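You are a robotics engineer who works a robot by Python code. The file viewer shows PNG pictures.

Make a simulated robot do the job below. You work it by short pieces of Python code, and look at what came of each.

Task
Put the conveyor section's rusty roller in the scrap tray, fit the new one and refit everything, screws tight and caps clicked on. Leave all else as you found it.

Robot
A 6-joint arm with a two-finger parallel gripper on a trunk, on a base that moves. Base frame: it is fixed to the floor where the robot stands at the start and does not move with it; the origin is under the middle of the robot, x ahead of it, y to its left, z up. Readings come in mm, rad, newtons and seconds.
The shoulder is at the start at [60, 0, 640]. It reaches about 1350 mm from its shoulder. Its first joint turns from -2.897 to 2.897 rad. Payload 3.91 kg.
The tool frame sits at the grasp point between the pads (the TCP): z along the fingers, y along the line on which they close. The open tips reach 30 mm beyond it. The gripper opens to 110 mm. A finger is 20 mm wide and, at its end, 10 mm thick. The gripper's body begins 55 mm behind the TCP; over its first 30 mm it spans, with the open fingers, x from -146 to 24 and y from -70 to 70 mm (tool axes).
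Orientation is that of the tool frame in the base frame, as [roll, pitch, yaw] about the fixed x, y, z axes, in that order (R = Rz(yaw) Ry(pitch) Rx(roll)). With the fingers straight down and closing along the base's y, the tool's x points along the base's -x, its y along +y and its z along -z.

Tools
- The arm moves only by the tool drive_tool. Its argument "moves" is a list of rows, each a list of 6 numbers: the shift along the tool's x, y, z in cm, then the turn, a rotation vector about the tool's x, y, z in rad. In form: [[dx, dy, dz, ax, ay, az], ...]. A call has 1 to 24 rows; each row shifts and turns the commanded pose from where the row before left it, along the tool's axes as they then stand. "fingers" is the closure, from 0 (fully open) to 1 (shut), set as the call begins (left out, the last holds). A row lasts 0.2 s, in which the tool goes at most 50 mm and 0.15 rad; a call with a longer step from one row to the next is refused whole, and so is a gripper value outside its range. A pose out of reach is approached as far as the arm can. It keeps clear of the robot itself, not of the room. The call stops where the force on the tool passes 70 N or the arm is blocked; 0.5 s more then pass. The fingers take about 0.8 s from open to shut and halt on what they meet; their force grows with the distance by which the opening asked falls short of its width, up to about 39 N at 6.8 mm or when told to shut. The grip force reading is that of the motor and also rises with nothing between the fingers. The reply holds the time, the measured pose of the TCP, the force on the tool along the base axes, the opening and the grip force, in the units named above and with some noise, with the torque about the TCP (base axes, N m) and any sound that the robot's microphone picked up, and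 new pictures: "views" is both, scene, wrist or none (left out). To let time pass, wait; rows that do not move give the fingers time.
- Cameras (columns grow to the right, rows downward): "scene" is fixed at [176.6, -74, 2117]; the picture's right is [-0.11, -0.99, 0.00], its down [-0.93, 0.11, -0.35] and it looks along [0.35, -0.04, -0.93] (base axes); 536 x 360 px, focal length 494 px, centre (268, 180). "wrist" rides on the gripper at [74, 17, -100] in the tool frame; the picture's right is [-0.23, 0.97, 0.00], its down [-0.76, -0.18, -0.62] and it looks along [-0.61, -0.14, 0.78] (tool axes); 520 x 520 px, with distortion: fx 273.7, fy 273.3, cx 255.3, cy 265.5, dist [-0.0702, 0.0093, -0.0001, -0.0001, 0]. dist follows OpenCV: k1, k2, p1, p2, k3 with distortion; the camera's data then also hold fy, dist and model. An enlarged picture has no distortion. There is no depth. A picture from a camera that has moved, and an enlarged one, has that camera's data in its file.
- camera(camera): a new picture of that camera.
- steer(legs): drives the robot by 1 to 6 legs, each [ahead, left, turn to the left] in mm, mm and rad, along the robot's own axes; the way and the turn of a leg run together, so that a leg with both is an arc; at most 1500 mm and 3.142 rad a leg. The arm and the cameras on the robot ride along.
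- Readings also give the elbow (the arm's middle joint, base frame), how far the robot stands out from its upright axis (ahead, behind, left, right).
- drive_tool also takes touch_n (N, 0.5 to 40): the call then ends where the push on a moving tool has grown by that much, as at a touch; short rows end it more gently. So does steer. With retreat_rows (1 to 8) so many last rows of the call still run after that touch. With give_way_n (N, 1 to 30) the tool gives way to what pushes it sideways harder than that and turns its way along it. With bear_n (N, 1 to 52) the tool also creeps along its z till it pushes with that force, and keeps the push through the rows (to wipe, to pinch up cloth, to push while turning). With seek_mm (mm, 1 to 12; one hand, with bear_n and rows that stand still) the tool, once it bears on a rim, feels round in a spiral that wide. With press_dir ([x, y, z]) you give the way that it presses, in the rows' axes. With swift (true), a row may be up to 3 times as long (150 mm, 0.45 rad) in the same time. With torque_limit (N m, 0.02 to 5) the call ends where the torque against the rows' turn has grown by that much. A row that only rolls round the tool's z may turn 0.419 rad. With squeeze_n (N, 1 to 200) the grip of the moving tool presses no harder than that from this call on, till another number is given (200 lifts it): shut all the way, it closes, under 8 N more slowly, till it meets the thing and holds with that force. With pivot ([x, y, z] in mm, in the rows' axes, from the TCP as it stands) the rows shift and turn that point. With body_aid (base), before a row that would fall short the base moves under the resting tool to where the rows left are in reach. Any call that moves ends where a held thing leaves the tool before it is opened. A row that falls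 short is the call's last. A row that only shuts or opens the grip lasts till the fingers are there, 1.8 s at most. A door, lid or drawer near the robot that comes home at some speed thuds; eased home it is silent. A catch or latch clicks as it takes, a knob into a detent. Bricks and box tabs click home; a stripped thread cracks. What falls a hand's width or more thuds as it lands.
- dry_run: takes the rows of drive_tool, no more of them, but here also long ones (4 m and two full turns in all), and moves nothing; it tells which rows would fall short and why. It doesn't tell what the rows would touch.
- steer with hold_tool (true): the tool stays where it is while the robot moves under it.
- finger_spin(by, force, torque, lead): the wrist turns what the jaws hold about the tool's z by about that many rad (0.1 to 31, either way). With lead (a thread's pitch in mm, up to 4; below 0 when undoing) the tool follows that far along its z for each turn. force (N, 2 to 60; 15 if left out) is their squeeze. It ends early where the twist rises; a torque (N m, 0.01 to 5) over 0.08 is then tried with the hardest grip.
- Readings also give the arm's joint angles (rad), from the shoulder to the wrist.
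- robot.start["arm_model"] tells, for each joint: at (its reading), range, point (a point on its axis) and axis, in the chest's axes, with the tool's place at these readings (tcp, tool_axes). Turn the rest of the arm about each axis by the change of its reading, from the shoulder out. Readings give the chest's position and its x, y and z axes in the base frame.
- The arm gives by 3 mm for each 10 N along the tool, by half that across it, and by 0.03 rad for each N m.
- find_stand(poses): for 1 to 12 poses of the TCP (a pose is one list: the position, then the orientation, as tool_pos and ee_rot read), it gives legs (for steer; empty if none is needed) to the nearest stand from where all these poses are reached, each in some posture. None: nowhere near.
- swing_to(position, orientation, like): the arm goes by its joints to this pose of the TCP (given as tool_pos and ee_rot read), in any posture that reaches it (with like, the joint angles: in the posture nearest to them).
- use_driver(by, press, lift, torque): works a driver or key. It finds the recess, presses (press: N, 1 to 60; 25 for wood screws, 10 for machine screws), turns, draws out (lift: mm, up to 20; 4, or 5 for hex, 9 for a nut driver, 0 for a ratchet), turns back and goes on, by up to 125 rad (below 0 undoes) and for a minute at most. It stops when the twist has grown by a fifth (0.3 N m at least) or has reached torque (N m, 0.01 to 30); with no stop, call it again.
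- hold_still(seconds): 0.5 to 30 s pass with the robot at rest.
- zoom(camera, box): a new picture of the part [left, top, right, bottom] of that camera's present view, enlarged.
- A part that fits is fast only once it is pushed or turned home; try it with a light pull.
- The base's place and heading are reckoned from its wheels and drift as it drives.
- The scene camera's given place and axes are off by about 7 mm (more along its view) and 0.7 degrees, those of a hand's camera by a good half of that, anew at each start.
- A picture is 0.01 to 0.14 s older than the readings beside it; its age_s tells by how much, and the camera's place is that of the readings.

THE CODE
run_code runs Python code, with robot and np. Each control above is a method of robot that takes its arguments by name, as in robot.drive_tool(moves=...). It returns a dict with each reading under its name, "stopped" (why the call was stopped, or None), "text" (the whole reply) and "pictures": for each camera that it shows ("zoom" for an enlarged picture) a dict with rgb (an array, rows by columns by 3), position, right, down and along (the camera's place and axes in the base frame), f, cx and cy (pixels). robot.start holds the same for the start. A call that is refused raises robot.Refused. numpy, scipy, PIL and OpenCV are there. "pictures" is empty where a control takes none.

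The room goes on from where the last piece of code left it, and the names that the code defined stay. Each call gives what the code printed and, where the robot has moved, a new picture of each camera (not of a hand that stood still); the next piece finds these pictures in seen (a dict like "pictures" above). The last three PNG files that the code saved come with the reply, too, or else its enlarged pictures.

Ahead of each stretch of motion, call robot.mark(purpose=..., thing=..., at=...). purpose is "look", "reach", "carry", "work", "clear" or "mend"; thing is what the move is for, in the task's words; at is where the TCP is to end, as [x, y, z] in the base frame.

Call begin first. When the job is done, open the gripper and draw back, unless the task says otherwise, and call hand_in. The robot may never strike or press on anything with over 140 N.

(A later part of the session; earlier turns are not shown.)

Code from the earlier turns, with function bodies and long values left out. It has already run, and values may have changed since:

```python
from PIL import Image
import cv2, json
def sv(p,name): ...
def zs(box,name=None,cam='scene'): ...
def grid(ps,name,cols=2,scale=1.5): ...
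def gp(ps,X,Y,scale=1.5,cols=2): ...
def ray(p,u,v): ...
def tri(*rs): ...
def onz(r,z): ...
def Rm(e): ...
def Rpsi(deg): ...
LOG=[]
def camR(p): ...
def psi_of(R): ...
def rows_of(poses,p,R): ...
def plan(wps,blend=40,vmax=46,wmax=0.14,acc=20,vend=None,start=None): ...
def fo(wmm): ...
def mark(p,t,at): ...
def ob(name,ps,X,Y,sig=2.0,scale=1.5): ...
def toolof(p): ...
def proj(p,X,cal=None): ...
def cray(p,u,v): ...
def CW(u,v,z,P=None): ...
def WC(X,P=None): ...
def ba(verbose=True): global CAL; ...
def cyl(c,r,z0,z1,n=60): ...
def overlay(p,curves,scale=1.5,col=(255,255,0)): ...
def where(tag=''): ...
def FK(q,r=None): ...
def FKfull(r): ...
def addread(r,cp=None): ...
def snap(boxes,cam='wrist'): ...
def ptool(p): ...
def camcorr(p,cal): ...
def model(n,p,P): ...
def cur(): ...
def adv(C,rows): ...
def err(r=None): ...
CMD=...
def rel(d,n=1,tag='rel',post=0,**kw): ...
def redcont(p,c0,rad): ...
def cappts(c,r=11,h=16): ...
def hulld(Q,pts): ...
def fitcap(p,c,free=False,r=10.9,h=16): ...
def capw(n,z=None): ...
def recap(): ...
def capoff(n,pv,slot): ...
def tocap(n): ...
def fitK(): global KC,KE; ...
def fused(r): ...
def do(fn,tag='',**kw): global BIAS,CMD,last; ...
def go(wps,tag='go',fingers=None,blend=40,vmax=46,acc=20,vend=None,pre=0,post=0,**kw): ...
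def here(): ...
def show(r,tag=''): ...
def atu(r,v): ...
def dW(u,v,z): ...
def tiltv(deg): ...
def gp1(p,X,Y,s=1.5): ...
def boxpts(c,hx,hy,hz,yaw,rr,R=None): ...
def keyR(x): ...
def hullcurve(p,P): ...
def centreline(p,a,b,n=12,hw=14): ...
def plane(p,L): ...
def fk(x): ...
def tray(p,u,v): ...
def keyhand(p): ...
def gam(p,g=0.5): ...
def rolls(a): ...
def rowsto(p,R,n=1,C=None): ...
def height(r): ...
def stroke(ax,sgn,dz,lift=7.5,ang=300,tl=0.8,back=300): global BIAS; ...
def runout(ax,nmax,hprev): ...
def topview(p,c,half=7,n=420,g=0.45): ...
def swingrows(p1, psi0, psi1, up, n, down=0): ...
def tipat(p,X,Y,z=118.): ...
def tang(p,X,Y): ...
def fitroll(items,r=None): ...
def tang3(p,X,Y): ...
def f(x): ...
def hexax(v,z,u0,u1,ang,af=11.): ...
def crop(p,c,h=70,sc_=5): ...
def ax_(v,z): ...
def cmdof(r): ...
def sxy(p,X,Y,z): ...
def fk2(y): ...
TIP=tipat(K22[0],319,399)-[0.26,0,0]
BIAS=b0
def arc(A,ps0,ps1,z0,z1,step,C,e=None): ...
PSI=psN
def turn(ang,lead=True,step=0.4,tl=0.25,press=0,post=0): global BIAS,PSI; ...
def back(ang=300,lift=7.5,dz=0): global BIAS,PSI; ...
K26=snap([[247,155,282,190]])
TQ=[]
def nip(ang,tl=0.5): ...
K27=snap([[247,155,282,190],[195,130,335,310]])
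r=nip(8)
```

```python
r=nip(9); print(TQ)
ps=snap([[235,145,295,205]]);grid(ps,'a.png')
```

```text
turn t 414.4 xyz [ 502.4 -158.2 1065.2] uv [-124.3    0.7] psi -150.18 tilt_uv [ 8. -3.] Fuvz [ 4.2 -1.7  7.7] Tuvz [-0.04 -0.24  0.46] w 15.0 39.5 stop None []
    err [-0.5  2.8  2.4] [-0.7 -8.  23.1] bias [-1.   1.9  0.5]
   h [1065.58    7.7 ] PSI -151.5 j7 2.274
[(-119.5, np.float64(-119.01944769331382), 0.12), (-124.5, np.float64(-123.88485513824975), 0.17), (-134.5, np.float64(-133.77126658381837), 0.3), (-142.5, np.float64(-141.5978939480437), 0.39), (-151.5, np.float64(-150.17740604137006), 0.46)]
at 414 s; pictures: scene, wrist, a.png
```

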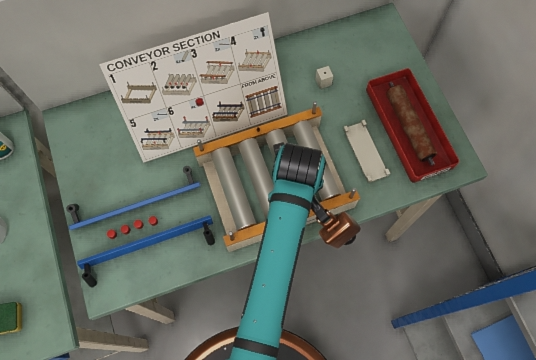

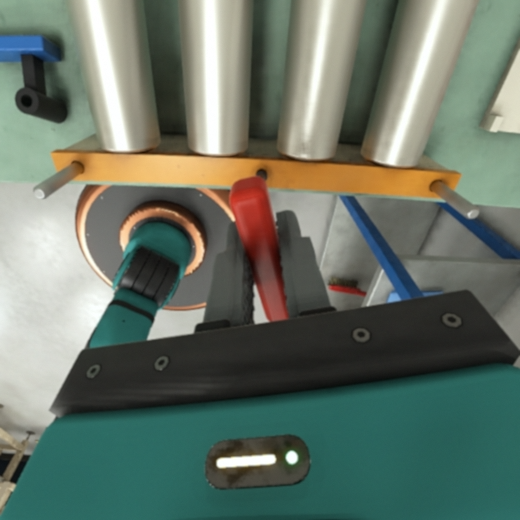

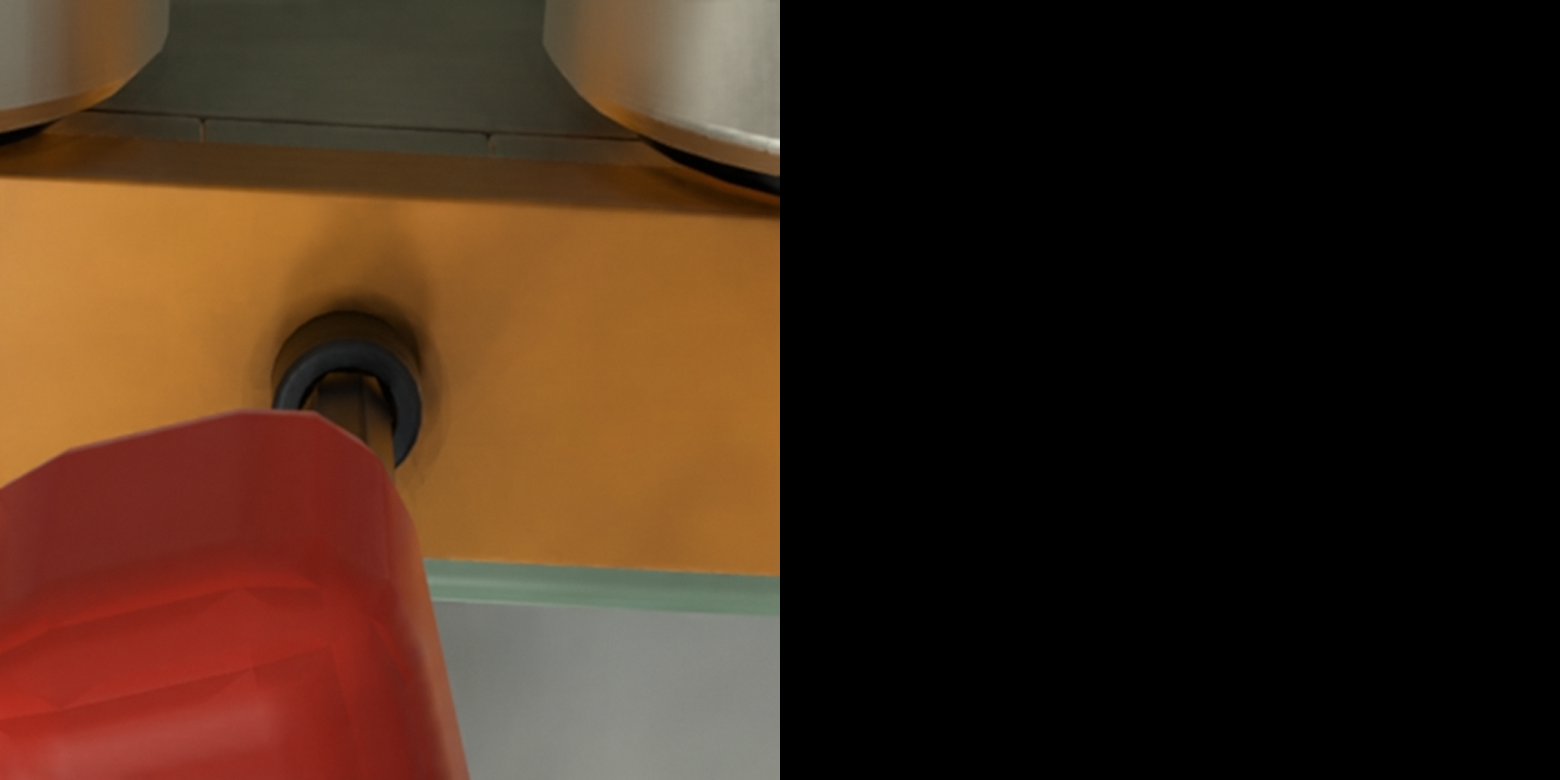

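```python
for i,l in enumerate(LOG):
    d=l[2]
    try:
        if abs(d['torque'][2])>0.08 or 'driver' in str(l[0]) or 'driver' in str(l[1]): print(i,l[0],str(l[1])[:80] if not isinstance(l[1],dict) else {k:(v if k!='moves' else len(v)) for k,v in l[1].items()},d['clock'],d['torque'],round(psi_of(fused(d)[1]),1),d.get('stopped'))
    except Exception as e: print(i,'ERR',e)
ps=snap([[95,10,195,110],[185,5,290,110],[110,75,210,170],[195,55,295,150]],'scene');grid(ps,'a.png')
```

```text
104 press {'moves': 5, 'touch_n': 22} 319.5 [0.04, 0.01, -0.17] 13.8 None
134 turn {'moves': 4, 'torque_limit': 0.5} 408.9 [-0.01, -0.3, 0.12] -119.0 None
135 turn {'moves': 4, 'torque_limit': 0.5} 409.8 [0.01, -0.22, 0.17] -123.9 None
136 turn {'moves': 7, 'torque_limit': 0.5} 411.5 [-0.04, -0.24, 0.3] -133.8 None
137 turn {'moves': 6, 'torque_limit': 0.5} 412.8 [-0.02, -0.06, 0.39] -141.6 None
138 turn {'moves': 7, 'torque_limit': 0.5} 414.4 [0.02, -0.24, 0.46] -150.2 None
at 414 s; pictures: a.png
```

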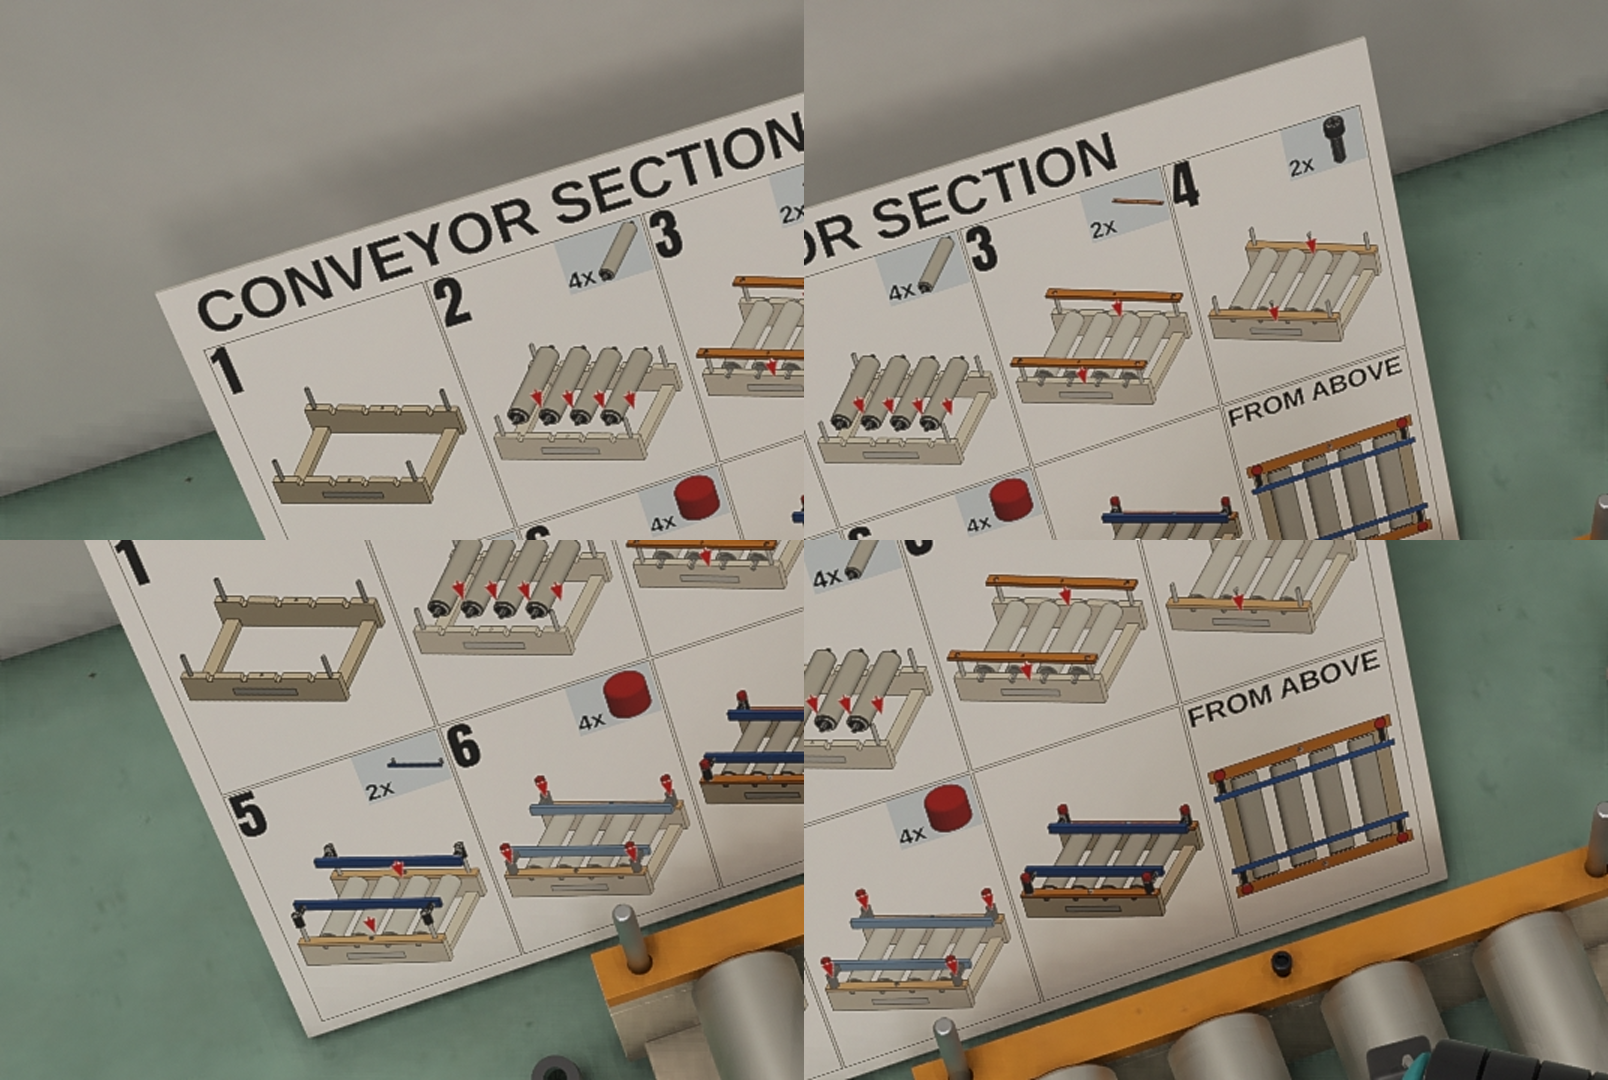

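```python
for i,l in enumerate(LOG):
    d=l[2]
    if 45<=i<=80 or i>=118:
        print(i,l[0],{k:(v if k!='moves' else len(v)) for k,v in l[1].items()},d['clock'],d['torque'],d['ft_force'],d['tool_pos'][2],round(psi_of(fused(d)[1]),1),d.get('stopped'))
```

```text
45 grip {'moves': 1, 'fingers': 1.0} 93.0 [-0.03, -0.04, 0.0] [0.6, -0.7, 0.6] 980.8 -76.1 None
46 lift {'moves': 12, 'touch_n': 12} 95.9 [-0.01, 0.01, -0.01] [0.1, 0.4, -0.2] 1037.7 -76.1 None
47 go {'moves': 15} 99.7 [-0.02, 0.06, 0.0] [-0.4, -0.1, -1.3] 1075.3 -76.1 None
48 aim {'moves': 2} 100.5 [0.02, 0.04, 0.0] [-0.4, 0.2, 0.2] 1071.2 -76.1 None
49 undo {'by': -25, 'press': 10, 'lift': 5} 163.0 [0.03, 0.0, 0.01] [0.5, 0.4, -0.3] 1073.3 113.5 None
50 back {'moves': 14} 166.4 [-0.02, -0.01, -0.01] [0.7, 0.1, -1.0] 1073.1 173.4 None
51 set {'moves': 8, 'touch_n': 6} 168.0 [0.03, -0.16, 0.03] [0.5, 0.6, -0.4] 1067.1 173.6 stopped in row 5: the force on the tool changed by as much as was asked; the commanded pose now lies on the row's line, as far along as the tool got
52 turn {'moves': 14, 'torque_limit': 0.8} 171.4 [-0.17, -0.18, -0.03] [1.7, -1.6, 7.7] 1066.4 113.6 None
53 turn {'moves': 5, 'torque_limit': 0.8} 172.6 [0.02, -0.1, -0.03] [1.2, -0.8, 8.5] 1066.5 143.5 None
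54 back {'moves': 18} 176.5 [0.03, 0.01, 0.0] [0.5, 1.3, 4.2] 1067.7 -156.5 None
55 turn {'moves': 13, 'torque_limit': 0.8} 179.6 [-0.16, 0.03, -0.04] [-0.6, -0.8, 8.5] 1068.0 143.7 None
56 back {'moves': 18} 183.5 [0.04, 0.06, -0.03] [-0.9, -0.2, 5.5] 1068.6 -156.2 None
57 turn {'moves': 13, 'torque_limit': 0.8} 186.6 [-0.09, 0.09, -0.02] [-0.3, -0.7, 9.2] 1068.0 143.6 None
58 back {'moves': 18} 190.7 [0.0, 0.02, -0.01] [-0.3, -0.2, 5.2] 1068.0 -156.2 None
59 turn {'moves': 13, 'torque_limit': 0.8} 193.9 [-0.12, 0.11, 0.04] [-0.6, -1.7, 7.8] 1069.4 143.4 None
60 back {'moves': 18} 197.8 [-0.03, 0.1, 0.0] [-0.2, -0.4, 6.9] 1069.4 -156.2 None
61 turn {'moves': 13, 'torque_limit': 0.8} 200.9 [-0.03, 0.01, -0.02] [0.1, 0.2, 5.4] 1069.5 143.6 None
62 tofar {'moves': 19, 'swift': True} 205.2 [0.0, 0.03, 0.02] [0.7, -0.1, -0.7] 1074.4 -135.9 None
63 set {'moves': 8, 'touch_n': 7} 206.9 [0.03, 0.01, 0.0] [-0.5, -0.1, 1.2] 1068.4 -136.3 stopped in row 6: the force on the tool changed by as much as was asked; the commanded pose now lies on the row's line, as far along as the tool got
64 seat {'moves': 17, 'torque_limit': 0.35} 210.6 [0.01, 0.17, -0.01] [-1.5, 0.2, 3.7] 1066.2 -87.7 None
65 turn {'moves': 12, 'torque_limit': 0.8} 213.6 [0.02, -0.1, 0.02] [0.9, 1.0, 6.6] 1066.9 155.2 None
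66 back {'moves': 18} 217.5 [0.1, -0.02, 0.02] [-0.3, -0.6, 5.0] 1066.9 -144.8 None
67 turn {'moves': 13, 'torque_limit': 0.8} 220.8 [0.05, -0.02, -0.02] [0.2, -0.3, 7.6] 1067.1 155.0 None
68 back {'moves': 18} 224.8 [-0.02, 0.02, 0.0] [0.0, 0.2, 4.5] 1067.3 -144.7 None
69 turn {'moves': 13, 'torque_limit': 0.8} 228.0 [-0.07, 0.01, -0.03] [0.5, -0.8, 9.1] 1067.9 154.8 None
70 back {'moves': 18} 232.2 [0.02, -0.07, 0.02] [-0.1, 0.6, 5.1] 1067.9 -145.0 None
71 turn {'moves': 13, 'torque_limit': 0.8} 235.4 [-0.14, -0.01, -0.01] [0.2, -1.6, 7.5] 1069.3 155.1 None
72 back {'moves': 18} 239.4 [0.06, -0.02, 0.0] [0.2, 0.6, 4.7] 1070.1 -144.9 None
73 turn {'moves': 13, 'torque_limit': 0.8} 242.9 [0.08, 0.05, -0.01] [0.5, 0.8, 7.5] 1070.2 155.1 None
74 back {'moves': 18} 246.8 [-0.15, -0.01, 0.0] [-0.4, -1.7, 3.7] 1069.4 -144.7 None
75 turn {'moves': 13, 'torque_limit': 0.8} 250.0 [0.01, 0.01, -0.03] [0.0, 0.3, 4.5] 1069.4 154.9 None
76 tohold {'moves': 20, 'swift': True} 255.1 [-0.03, -0.02, 0.0] [-0.5, -0.1, -0.1] 1039.4 -76.0 None
77 insert {'moves': 16, 'touch_n': 4} 258.7 [-0.03, 0.0, -0.01] [0.1, 0.6, -0.7] 981.2 -76.0 stopped in row 16: the force on the tool changed by as much as was asked; the commanded pose now lies on the row's line, as far along as the tool got
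78 open {'moves': 1, 'fingers': 0.6818181818181819} 259.5 [-0.02, -0.02, 0.01] [0.4, 0.8, 0.4] 981.6 -76.0 None
79 go {'moves': 11} 263.0 [0.03, 0.01, 0.0] [0.4, 0.5, -0.1] 997.0 -76.0 None
80 go {'moves': 4, 'touch_n': 5} 264.8 [0.01, 0.0, -0.01] [-0.2, 0.3, -0.2] 965.0 -76.0 None
118 go {'moves': 11} 356.1 [-0.03, 0.0, 0.06] [0.1, -0.7, -0.5] 1033.1 -76.2 None
119 go {'moves': 5} 357.5 [-0.02, -0.01, -0.02] [-0.2, 0.0, -0.3] 980.7 -76.2 None
120 grip {'moves': 1, 'fingers': 1.0} 358.1 [0.0, -0.01, -0.02] [-0.3, 0.4, 0.1] 980.7 -76.2 None
121 lift {'moves': 12, 'touch_n': 12} 361.0 [0.01, 0.0, -0.02] [-0.1, -0.6, -0.8] 1038.7 -76.2 None
122 tonear {'moves': 20, 'swift': True} 366.2 [-0.01, -0.01, -0.01] [-0.4, 0.2, -0.2] 1074.3 145.5 None
123 set {'moves': 8, 'touch_n': 6} 368.1 [-0.03, -0.06, 0.0] [-0.2, 0.0, 1.5] 1068.5 145.5 stopped in row 7: the force on the tool changed by as much as was asked; the commanded pose now lies on the row's line, as far along as the tool got
124 turn {'moves': 15, 'torque_limit': 0.25, 'swift': True} 371.6 [0.04, -0.04, 0.0] [-0.6, 0.5, 5.8] 1068.5 -154.3 None
125 back {'moves': 18} 375.5 [-0.01, -0.07, 0.0] [0.7, -0.6, 5.1] 1068.9 145.5 None
126 turn {'moves': 14, 'torque_limit': 0.2, 'swift': True} 378.8 [0.04, -0.01, 0.03] [-0.3, 0.8, 8.2] 1067.1 -154.3 None
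127 back {'moves': 18} 382.8 [0.0, 0.03, 0.01] [0.8, 0.0, 7.4] 1066.6 145.6 None
128 turn {'moves': 14, 'torque_limit': 0.2, 'swift': True} 386.2 [0.03, -0.16, 0.06] [1.2, -0.1, 7.1] 1067.1 -154.4 None
129 back {'moves': 18} 390.1 [0.05, 0.01, 0.0] [0.4, 0.0, 8.4] 1066.7 145.4 None
130 turn {'moves': 14, 'torque_limit': 0.2, 'swift': True} 393.5 [0.04, -0.17, 0.01] [0.8, 0.2, 10.0] 1065.5 -154.3 None
131 back {'moves': 18} 397.4 [-0.01, -0.05, -0.02] [0.8, -0.3, 9.6] 1067.2 145.6 None
132 turn {'moves': 24, 'torque_limit': 0.12} 402.7 [0.31, 0.02, -0.01] [0.3, 2.6, 6.9] 1065.2 -4.3 None
133 turn {'moves': 24, 'torque_limit': 0.12} 408.0 [0.04, -0.11, 0.07] [0.9, -0.1, 4.9] 1066.5 -113.9 None
134 turn {'moves': 4, 'torque_limit': 0.5} 408.9 [-0.01, -0.3, 0.12] [3.5, 0.2, 8.0] 1064.2 -119.0 None
135 turn {'moves': 4, 'torque_limit': 0.5} 409.8 [0.01, -0.22, 0.17] [3.2, -0.1, 7.1] 1064.2 -123.9 None
136 turn {'moves': 7, 'torque_limit': 0.5} 411.5 [-0.04, -0.24, 0.3] [3.5, -0.4, 5.0] 1064.2 -133.8 None
137 turn {'moves': 6, 'torque_limit': 0.5} 412.8 [-0.02, -0.06, 0.39] [3.1, -0.4, 8.7] 1064.1 -141.6 None
138 turn {'moves': 7, 'torque_limit': 0.5} 414.4 [0.02, -0.24, 0.46] [4.5, -0.6, 7.7] 1066.1 -150.2 None
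at 414 s; pictures: none, as the robot has not moved
```

```python
r=nip(7); print(TQ[-1], [l for l in r['text'].split('\n') if 'sound' in l or 'crack' in l])
```

```text
turn t 415.9 xyz [ 502.5 -158.2 1065. ] uv [-124.2    0.7] psi -157.36 tilt_uv [10. -2.] Fuvz [ 5.9 -2.4  5.2] Tuvz [-0.09 -0.16  0.52] w 15.0 38.8 stop None []
    err [-0.5  2.8  2.3] [ 0.3 -9.8 19.9] bias [-1.   1.9  0.5]
   h [1064.83    5.2 ] PSI -158.5 j7 2.4
(-158.5, np.float64(-157.35848337647042), 0.52) []
at 416 s; pictures: scene, wrist
```

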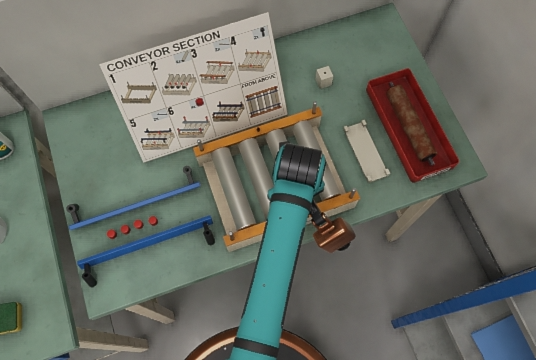

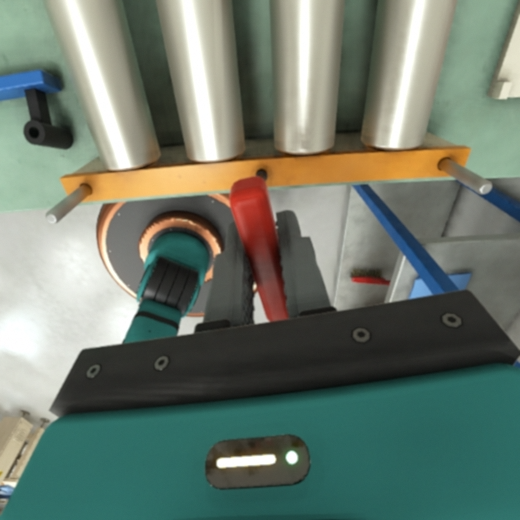

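```python
print(TIP)
tg=CW(125,-0.3,1075.0)-Rpsi(155)@np.r_[TIP[:2],0]
mark('reach','far screw',tg)
b0=BIAS.copy()
C0=[CMD[0].copy(),CMD[1].copy()]
pre=rowsto(here()+dW(0.6,-0.3,1.8),Rpsi(PSI+4),1)
CMD=adv(CMD,pre)
rows=pre+swingrows(tg,PSI+4,155,24,15,8)
CMD=C0
print(len(rows),np.abs(np.array(rows)).max(0))
d=robot.dry_run(moves=rows);print(d['text'][:400])
```

```text
[ -0.7    0.89 118.  ]
20 [1.85 1.85 0.96 0.   0.   0.4 ]
every row is in reach
at 416 s; pictures: scene, wrist
```

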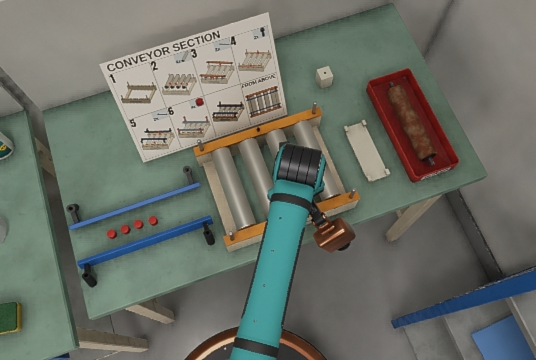

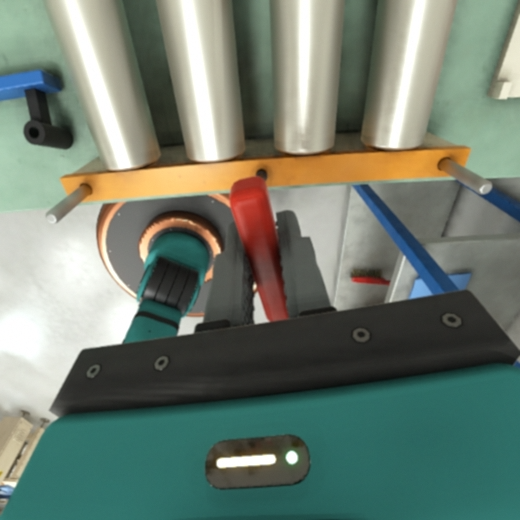

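```python
r=do(robot.drive_tool,'tofar',moves=rows,swift=True);print(r['joint angles'])
pf=snap([[247,155,282,190],[225,130,305,210]]);grid(pf,'a.png')
```

```text
tofar t 420.4 xyz [ 743.8  -97.9 1075.7] uv [124.5   2.1] psi 154.99 tilt_uv [ 8. -1.] Fuvz [-0.1  0.5 -0.2] Tuvz [ 0.02 -0.   -0.03] w 15.0 38.8 stop None []
    err [-3.   3.6  1.2] [ 0.6 -7.7 -0.2] bias [-1.7  2.5  0.8]
[0.143, 0.159, 0.0, 1.377, 0.002, 1.595, -2.848]
at 420 s; pictures: scene, wrist, a.png
```

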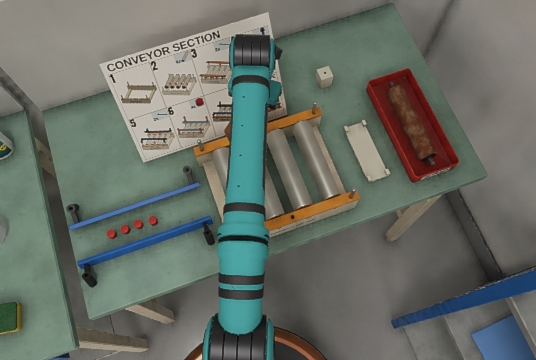

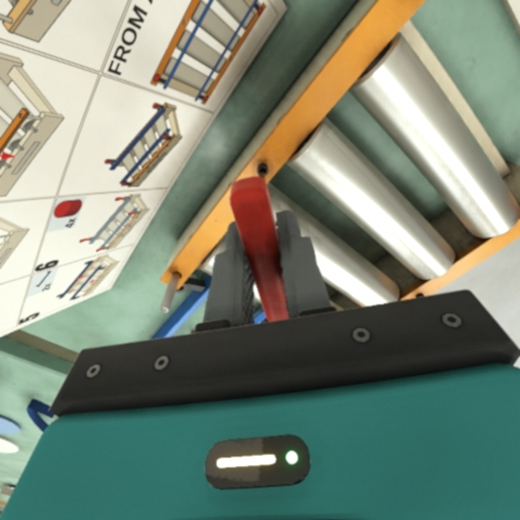

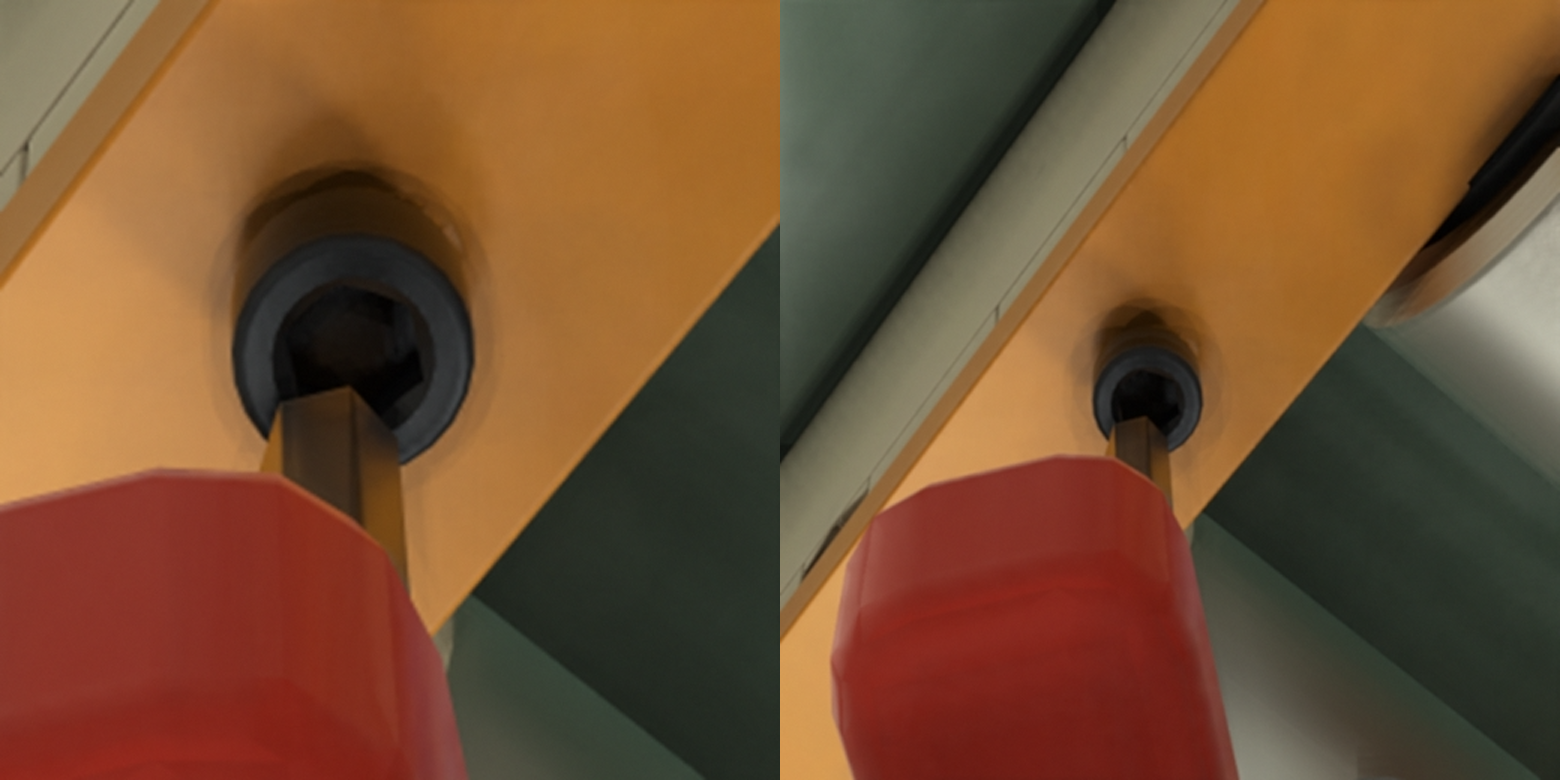

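```python
p=pf[0]
TIPn=tipat(p,315.5,395)-[0.26,0,0];print(TIPn)
t,R=ptool(p);tipw=t+R@TIPn;sc=onz(cray(*gp1(p,353,353)),952.6)
print('tip',WC(tipw),'screw',WC(sc),'diff',WC(sc)-WC(tipw)); print('fused',WC(cur()[0]),'ptool',WC(t),'here',WC(here()))
Image.fromarray(gam(cv2.resize(p['rgb'][130:330,130:340],None,fx=4,fy=4,interpolation=cv2.INTER_CUBIC))).save('a.png')
```

```text
[ -0.51   0.79 118.  ]
tip [124.52   1.62 957.72] screw [125.37  -1.02 952.6 ] diff [ 0.84 -2.65 -5.12]
fused [ 124.52    2.07 1075.72] ptool [ 124.52    2.07 1075.72] here [ 125.55    0.7  1075.25]
Traceback (most recent call last):
  File "code92", line 5, in <module>
    Image.fromarray(gam(cv2.resize(p['rgb'][130:330,130:340],None,fx=4,fy=4,interpolation=cv2.INTER_CUBIC))).save('a.png')
                    ~~~^^^^^^^^^^^^^^^^^^^^^^^^^^^^^^^^^^^^^^^^^^^^^^^^^^^^^^^^^^^^^^^^^^^^^^^^^^^^^^^^^^^^
  File "code40", line 9, in gam
    q=dict(p);q['rgb']=(255*(p['rgb']/255.)**g).astype(np.uint8);return q
ValueError: dictionary update sequence element #0 has length 840; 2 is required
at 420 s; pictures: none, as the robot has not moved
```

```python
TIP=(TIP+TIPn)/2
d=dW(0.84,-2.6,0);h0=here();b0=BIAS.copy()
mark('reach','far screw',h0+d-[0,0,6.5])
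poses=[(h0+d*0.6-[0,0,0.8]-BIAS,CMD[1]),(h0+d-[0,0,2]-BIAS,CMD[1])]+[(h0+d-[0,0,2+1.2*k]-BIAS,CMD[1]) for k in range(1,8)]
r=do(robot.drive_tool,'set',moves=rows_of(poses,*CMD),touch_n=6);BIAS=b0
print(height(r))
pf=snap([[247,155,282,190]]);grid(pf,'a.png')
```

```text
set t 422.9 xyz [ 745.  -100.8 1070. ] uv [125.   -1.1] psi 154.98 tilt_uv [ 7. -1.] Fuvz [-0.  -0.2  1.6] Tuvz [-0.03 -0.01  0.01] w 15.0 38.6 stop stopped in row 9: the force on the tool changed by as much as was asked []
    err [-3.3  3.   0.8] [ 0.7 -7.  -0.3] bias [-1.7  2.5  0.8]
(np.float64(1070.4633409265787), 1.6)
at 423 s; pictures: scene, wrist, a.png
```

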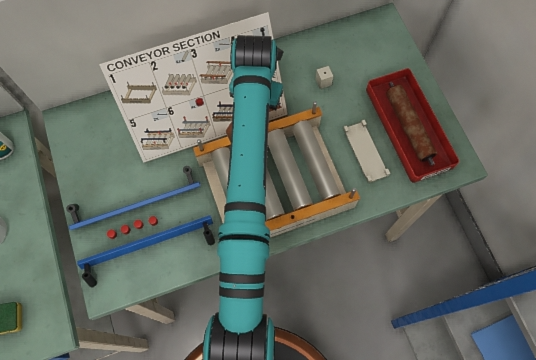

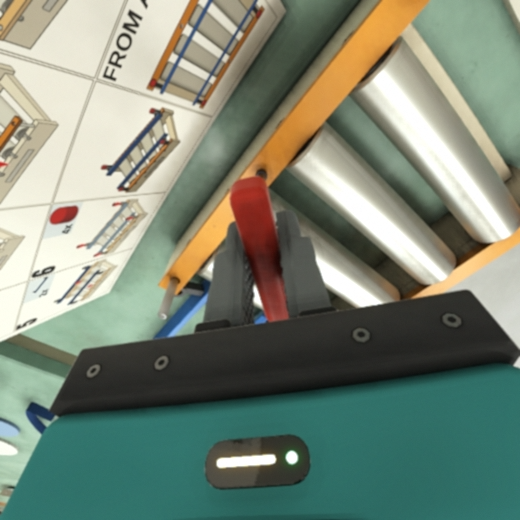

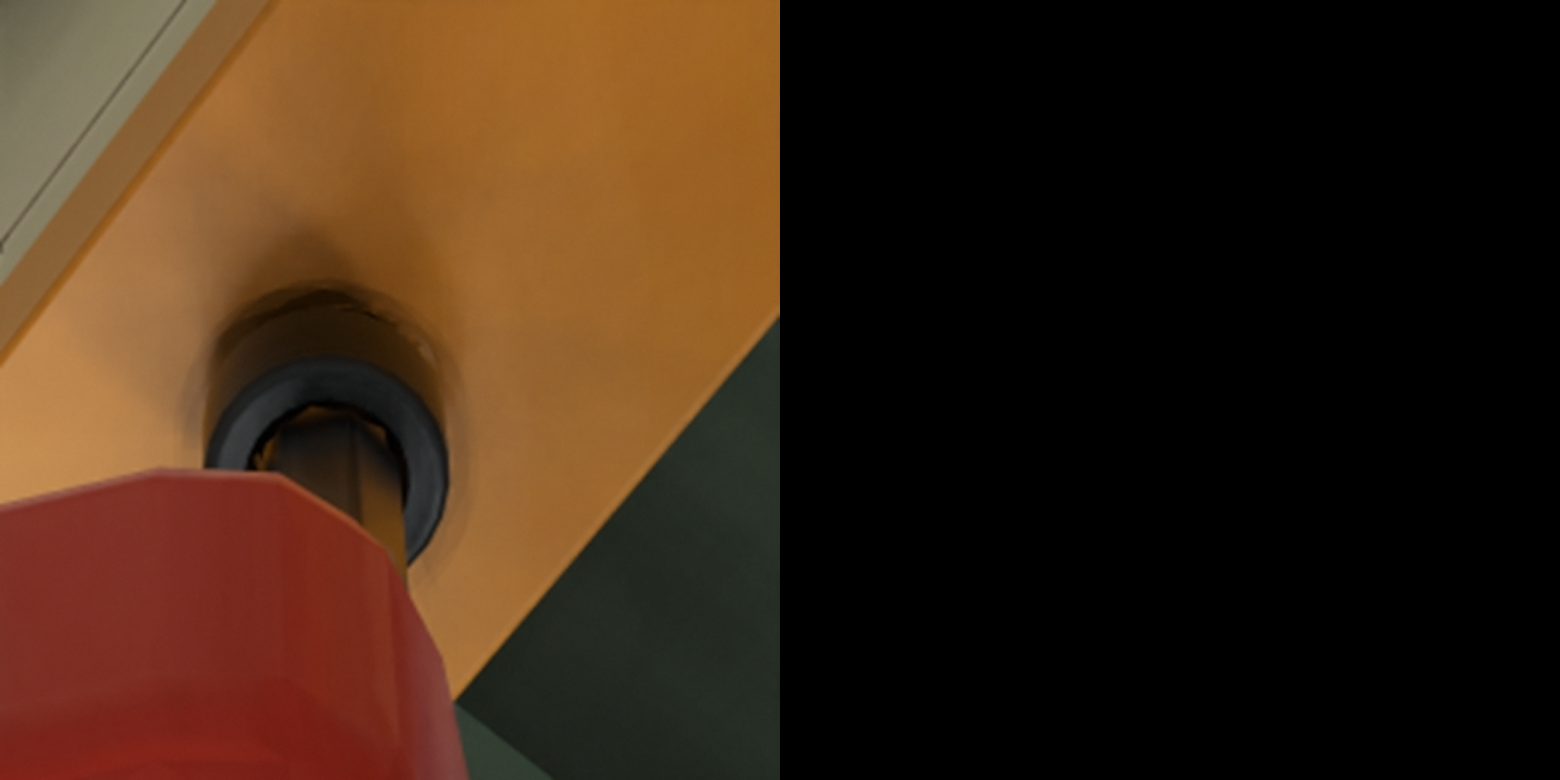

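```python
for i in list(range(62,76))+list(range(122,134)):
    d=LOG[i][2];c=d['cmd'];t,R=fused(d)
    print(i,LOG[i][0],round(psi_of(c[1])),'cmd',WC(c[0]).round(1),'act',WC(t).round(1),'F',np.array(d['ft_force']).round(1))
print('now',WC(CMD[0]),WC(cur()[0]),WC(CMD[0]+CMD[1]@np.r_[TIP[:2],0]))
```

```text
62 tofar -136 cmd [ 126.3   -1.  1072.4] act [ 125.9    0.4 1074.6] F [ 0.7 -0.1 -0.7]
63 set -136 cmd [ 125.3   -1.9 1066.4] act [ 124.8   -0.5 1068. ] F [-0.5 -0.1  1.2]
64 seat -88 cmd [ 126.4   -1.6 1062.6] act [ 126.1   -0.3 1065.8] F [-1.5  0.2  3.7]
65 turn 155 cmd [ 126.1   -1.7 1062. ] act [ 124.1   -1.1 1066.5] F [0.9 1.  6.6]
66 back -145 cmd [ 126.1   -1.8 1062.4] act [ 124.8   -1.1 1066.8] F [-0.3 -0.6  5. ]
67 turn 155 cmd [ 126.1   -1.8 1062.4] act [ 124.5   -0.1 1067.6] F [ 0.2 -0.3  7.6]
68 back -145 cmd [ 126.1   -1.8 1063.1] act [ 125.3    0.6 1067. ] F [0.  0.2 4.5]
69 turn 155 cmd [ 126.1   -1.8 1063.1] act [ 124.8   -0.5 1067.8] F [ 0.5 -0.8  9.1]
70 back -145 cmd [ 126.1   -1.8 1064.2] act [ 124.8   -0.1 1068.1] F [-0.1  0.6  5.1]
71 turn 155 cmd [ 126.1   -1.8 1064.2] act [ 125.2    0.4 1069.1] F [ 0.2 -1.6  7.5]
72 back -145 cmd [ 126.1   -1.8 1064.8] act [ 124.6   -0.2 1069.4] F [0.2 0.6 4.7]
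73 turn 155 cmd [ 126.1   -1.8 1064.8] act [ 125.3   -0.8 1070.2] F [0.5 0.8 7.5]
74 back -145 cmd [ 126.1   -1.8 1065.5] act [ 125.5    0.5 1069.6] F [-0.4 -1.7  3.7]
75 turn 155 cmd [ 126.1   -1.8 1065.5] act [ 125.2    0.2 1070.2] F [0.  0.3 4.5]
122 tonear 146 cmd [-123.3   -1.5 1075.1] act [-123.8    1.2 1074.8] F [-0.4  0.2 -0.2]
123 set 146 cmd [-124.    -3.4 1068.4] act [-125.1   -1.3 1069. ] F [-0.2  0.   1.5]
124 turn -154 cmd [-124.4   -2.1 1065.6] act [-124.9    0.5 1068.3] F [-0.6  0.5  5.8]
125 back 146 cmd [-123.8   -3.1 1065.6] act [-124.1   -0.4 1068.5] F [ 0.7 -0.6  5.1]
126 turn -154 cmd [-124.4   -2.1 1064.7] act [-124.6    0.4 1067.4] F [-0.3  0.8  8.2]
127 back 146 cmd [-123.8   -3.1 1064.7] act [-124.8   -0.7 1067. ] F [0.8 0.  7.4]
128 turn -154 cmd [-124.4   -2.1 1063.9] act [-125.5    0.2 1066.6] F [ 1.2 -0.1  7.1]
129 back 146 cmd [-123.8   -3.1 1063.9] act [-124.6   -0.3 1066.5] F [0.4 0.  8.4]
130 turn -154 cmd [-124.4   -2.1 1063.1] act [-124.7    0.2 1066.1] F [ 0.8  0.2 10. ]
131 back 146 cmd [-123.8   -3.1 1063.5] act [-124.2   -0.  1066.4] F [ 0.8 -0.3  9.6]
132 turn -5 cmd [-125.9   -3.8 1063.1] act [-126.3   -1.3 1065.4] F [0.3 2.6 6.9]
133 turn -114 cmd [-125.2   -2.  1062.7] act [-125.1   -0.1 1065.6] F [ 0.9 -0.1  4.9]
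now [ 127.46   -4.77 1069.21] [ 125.01   -1.06 1069.98] [ 126.47   -5.05 1069.21]
at 423 s; pictures: none, as the robot has not moved
```

```python
AX=here()+CMD[1]@np.r_[TIP[:2],0];PSI=155
mark('work','far screw',here()-[0,0,4])
r=turn(300,press=2.3)
pf=snap([[247,155,282,190]]);grid(pf,'a.png')
```

```text
turn t 426.4 xyz [ 744.2  -99.9 1068.5] uv [124.4   0. ] psi -144.55 tilt_uv [12. -1.] Fuvz [1.  0.1 8. ] Tuvz [ 0.02 -0.06  0.02] w 15.0 39.4 stop None []
    err [-3.2  3.4  2.4] [  1.6 -11.7   7.9] bias [-1.7  2.5  0.8]
   h [1069.25    8.  ] PSI -145 j7 2.377
at 426 s; pictures: scene, wrist, a.png
```

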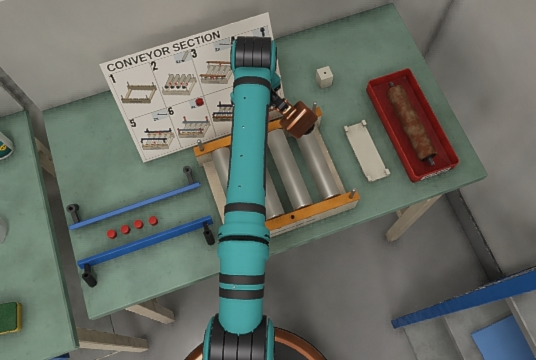

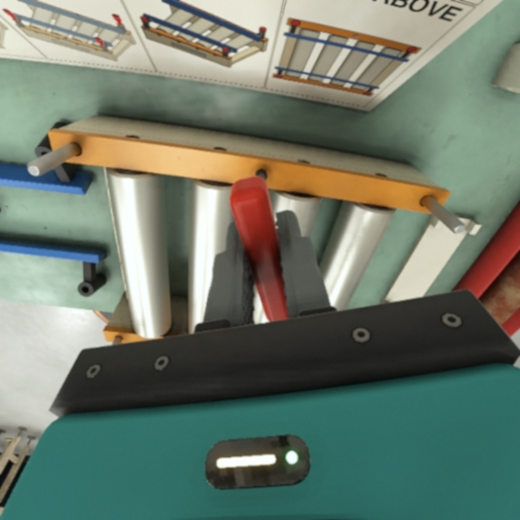

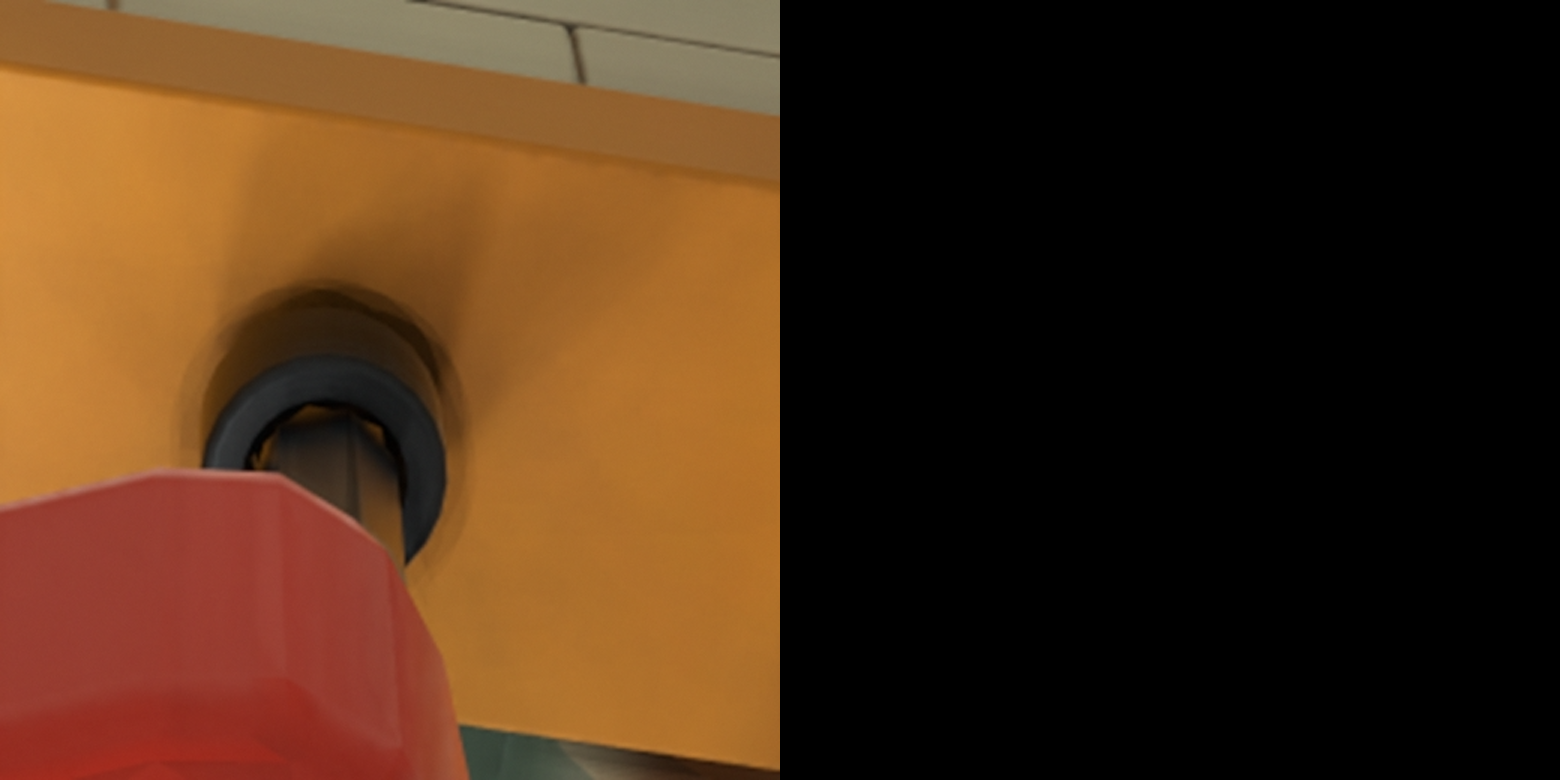

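```python
for k in range(3):
    r=back()
    if r['stopped']: break
    r=turn(300,tl=0.2)
    if r['stopped']: break
pf=snap([[247,155,282,190]]);grid(pf,'a.png')
```

```text
back t 430.4 xyz [ 745.5  -99.5 1068.7] uv [125.8   0.1] psi 155.09 tilt_uv [ 4. -5.] Fuvz [1.  0.2 5.8] Tuvz [-0.12 -0.01  0.05] w 15.0 38.7 stop None []
    err [-2.8  4.3  2.6] [-4.4 -4.9  1.5] bias [-1.7  2.5  0.8]
   h [1068.59    5.8 ] PSI 155 j7 -2.85
turn t 433.7 xyz [ 744.6 -100.2 1068. ] uv [124.8  -0.4] psi -144.57 tilt_uv [ 9. -0.] Fuvz [1.  0.2 7.6] Tuvz [ 0.05 -0.14  0.02] w 15.0 38.8 stop None []
    err [-2.8  3.1  2.7] [ 2.1 -8.9  7.6] bias [-1.7  2.5  0.8]
   h [1068.3    7.6] PSI -145 j7 2.377
back t 437.6 xyz [ 745.7 -100.3 1067.9] uv [125.8  -0.8] psi 154.98 tilt_uv [ 8. -2.] Fuvz [0.7 0.7 6.8] Tuvz [-0.01 -0.07 -0.03] w 15.0 38.9 stop None []
    err [-2.6  3.5  2.7] [-0.4 -8.5 -0.4] bias [-1.7  2.5  0.8]
   h [1068.06    6.8 ] PSI 155 j7 -2.852
turn t 440.9 xyz [ 744.3 -100.3 1067.3] uv [124.5  -0.4] psi -144.47 tilt_uv [12. -3.] Fuvz [ 2.6  0.5 10.5] Tuvz [ 0.01 -0.21 -0.04] w 15.0 39.4 stop None []
    err [-3.   3.   2.9] [  0.3 -12.7   9.2] bias [-1.7  2.5  0.8]
   h [1068.33   10.5 ] PSI -145 j7 2.375
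back t 445.0 xyz [ 744.8 -100.1 1066.8] uv [125.   -0.3] psi 155.33 tilt_uv [ 6. -5.] Fuvz [ 1.6 -1.  11.2] Tuvz [-0.01 -0.14 -0.04] w 15.0 38.9 stop None []
    err [-3.5  3.8  2.3] [-3.7 -6.9  5.7] bias [-1.7  2.5  0.8]
   h [1068.54   11.2 ] PSI 155 j7 -2.855
turn t 448.4 xyz [ 744.2  -99.4 1066.4] uv [124.6   0.5] psi -144.66 tilt_uv [12. -7.] Fuvz [ 2.4 -0.3 10.7] Tuvz [-0.06 -0.21  0.03] w 15.0 38.9 stop None []
    err [-3.2  3.9  2.8] [ -3.6 -13.2   5.9] bias [-1.7  2.5  0.8]
   h [1067.56   10.7 ] PSI -145 j7 2.382
at 448 s; pictures: scene, wrist, a.png
```

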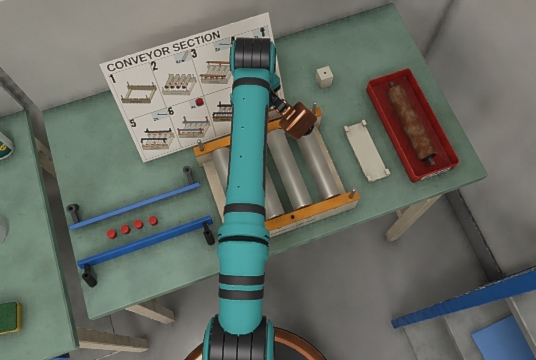

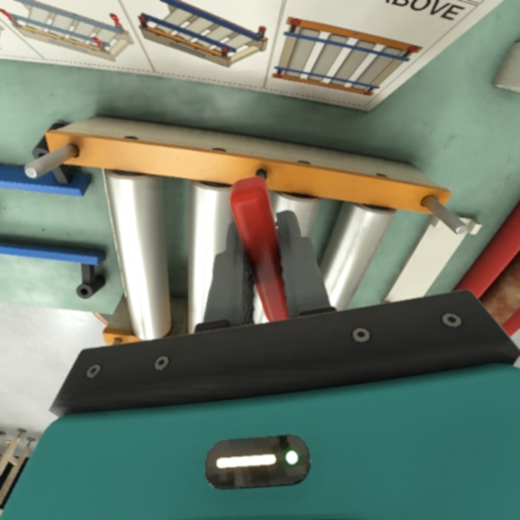

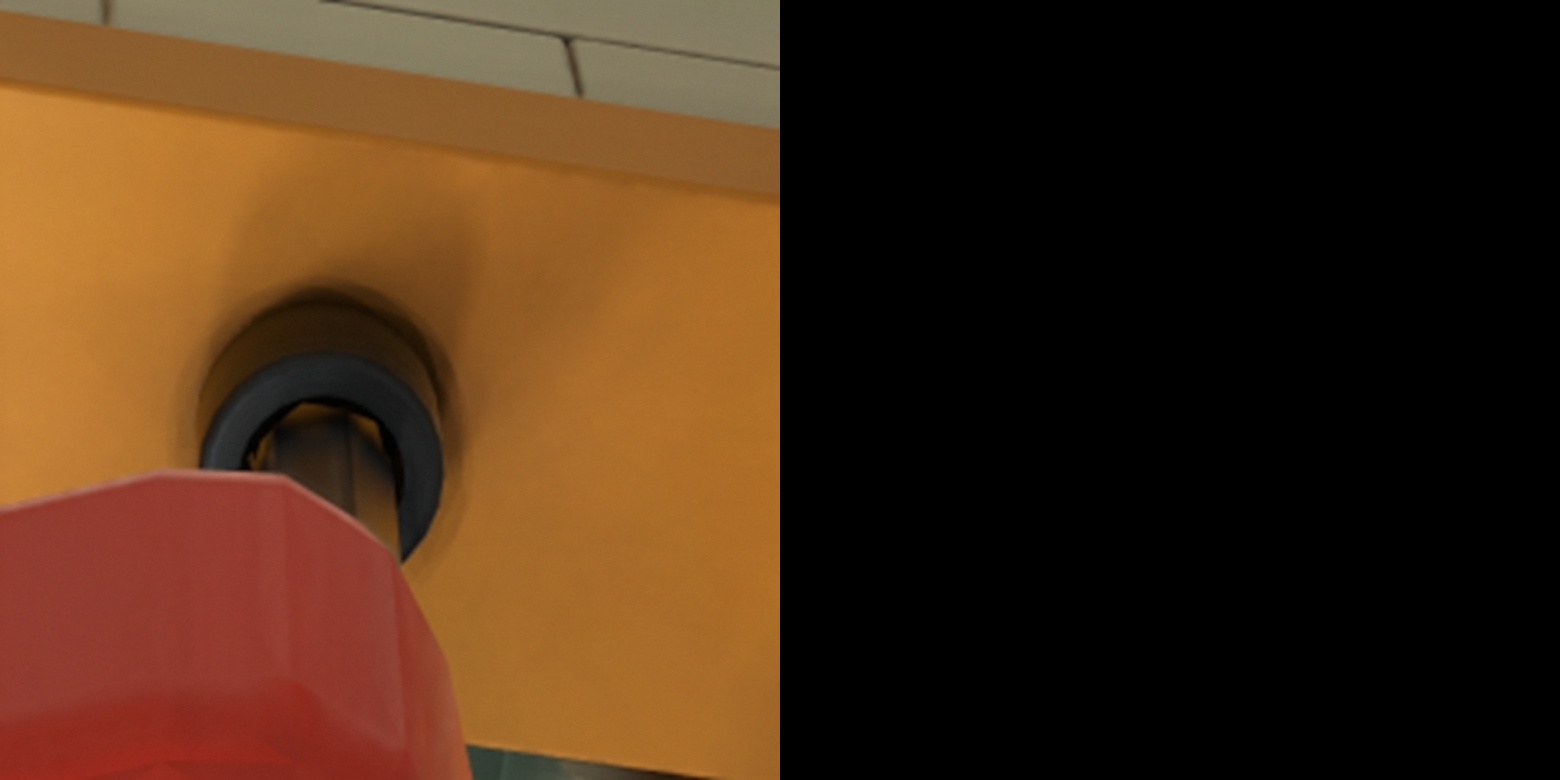

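```python
r=back(dz=0.7)
r=turn(210,step=0.25,tl=0.15)
if not r['stopped']:
    r=turn(100,step=0.076,tl=0.42,post=1);print(r['torque'],r['stopped'])
pf=snap([[247,155,282,190]]);grid(pf,'a.png')
```

```text
back t 452.4 xyz [ 744.9 -100.8 1066.9] uv [125.  -1.] psi 155.36 tilt_uv [ 6. -3.] Fuvz [ 2.6 -0.3 12.4] Tuvz [-0.04 -0.15  0.03] w 15.0 38.7 stop None []
    err [-3.3  3.1  2.6] [-1.1 -6.3  6.2] bias [-1.7  2.5  0.8]
   h [1068.77   12.4 ] PSI 155 j7 -2.857
turn t 456.0 xyz [ 742.7  -99.5 1066.5] uv [123.1   0.7] psi -54.52 tilt_uv [12. -3.] Fuvz [ 2.4 -0.1 11. ] Tuvz [ 0.04 -0.33 -0.01] w 15.0 39.1 stop None []
    err [-3.6  4.8  2.8] [ -0.1 -12.5   8.4] bias [-1.7  2.5  0.8]
   h [1067.77   11.  ] PSI -55 j7 0.805
turn t 461.0 xyz [ 744.   -98.5 1065.7] uv [124.6   1.4] psi -154.43 tilt_uv [12. -8.] Fuvz [ 2.1 -0.6 11.2] Tuvz [-0.06 -0.29  0.01] w 15.0 38.7 stop None []
    err [-3.5  4.8  2.2] [ -5.1 -13.9  10. ] bias [-1.7  2.5  0.8]
   h [1067.55   11.2 ] PSI -155 j7 2.552
[0.01, -0.3, 0.01] None
at 461 s; pictures: scene, wrist, a.png
```

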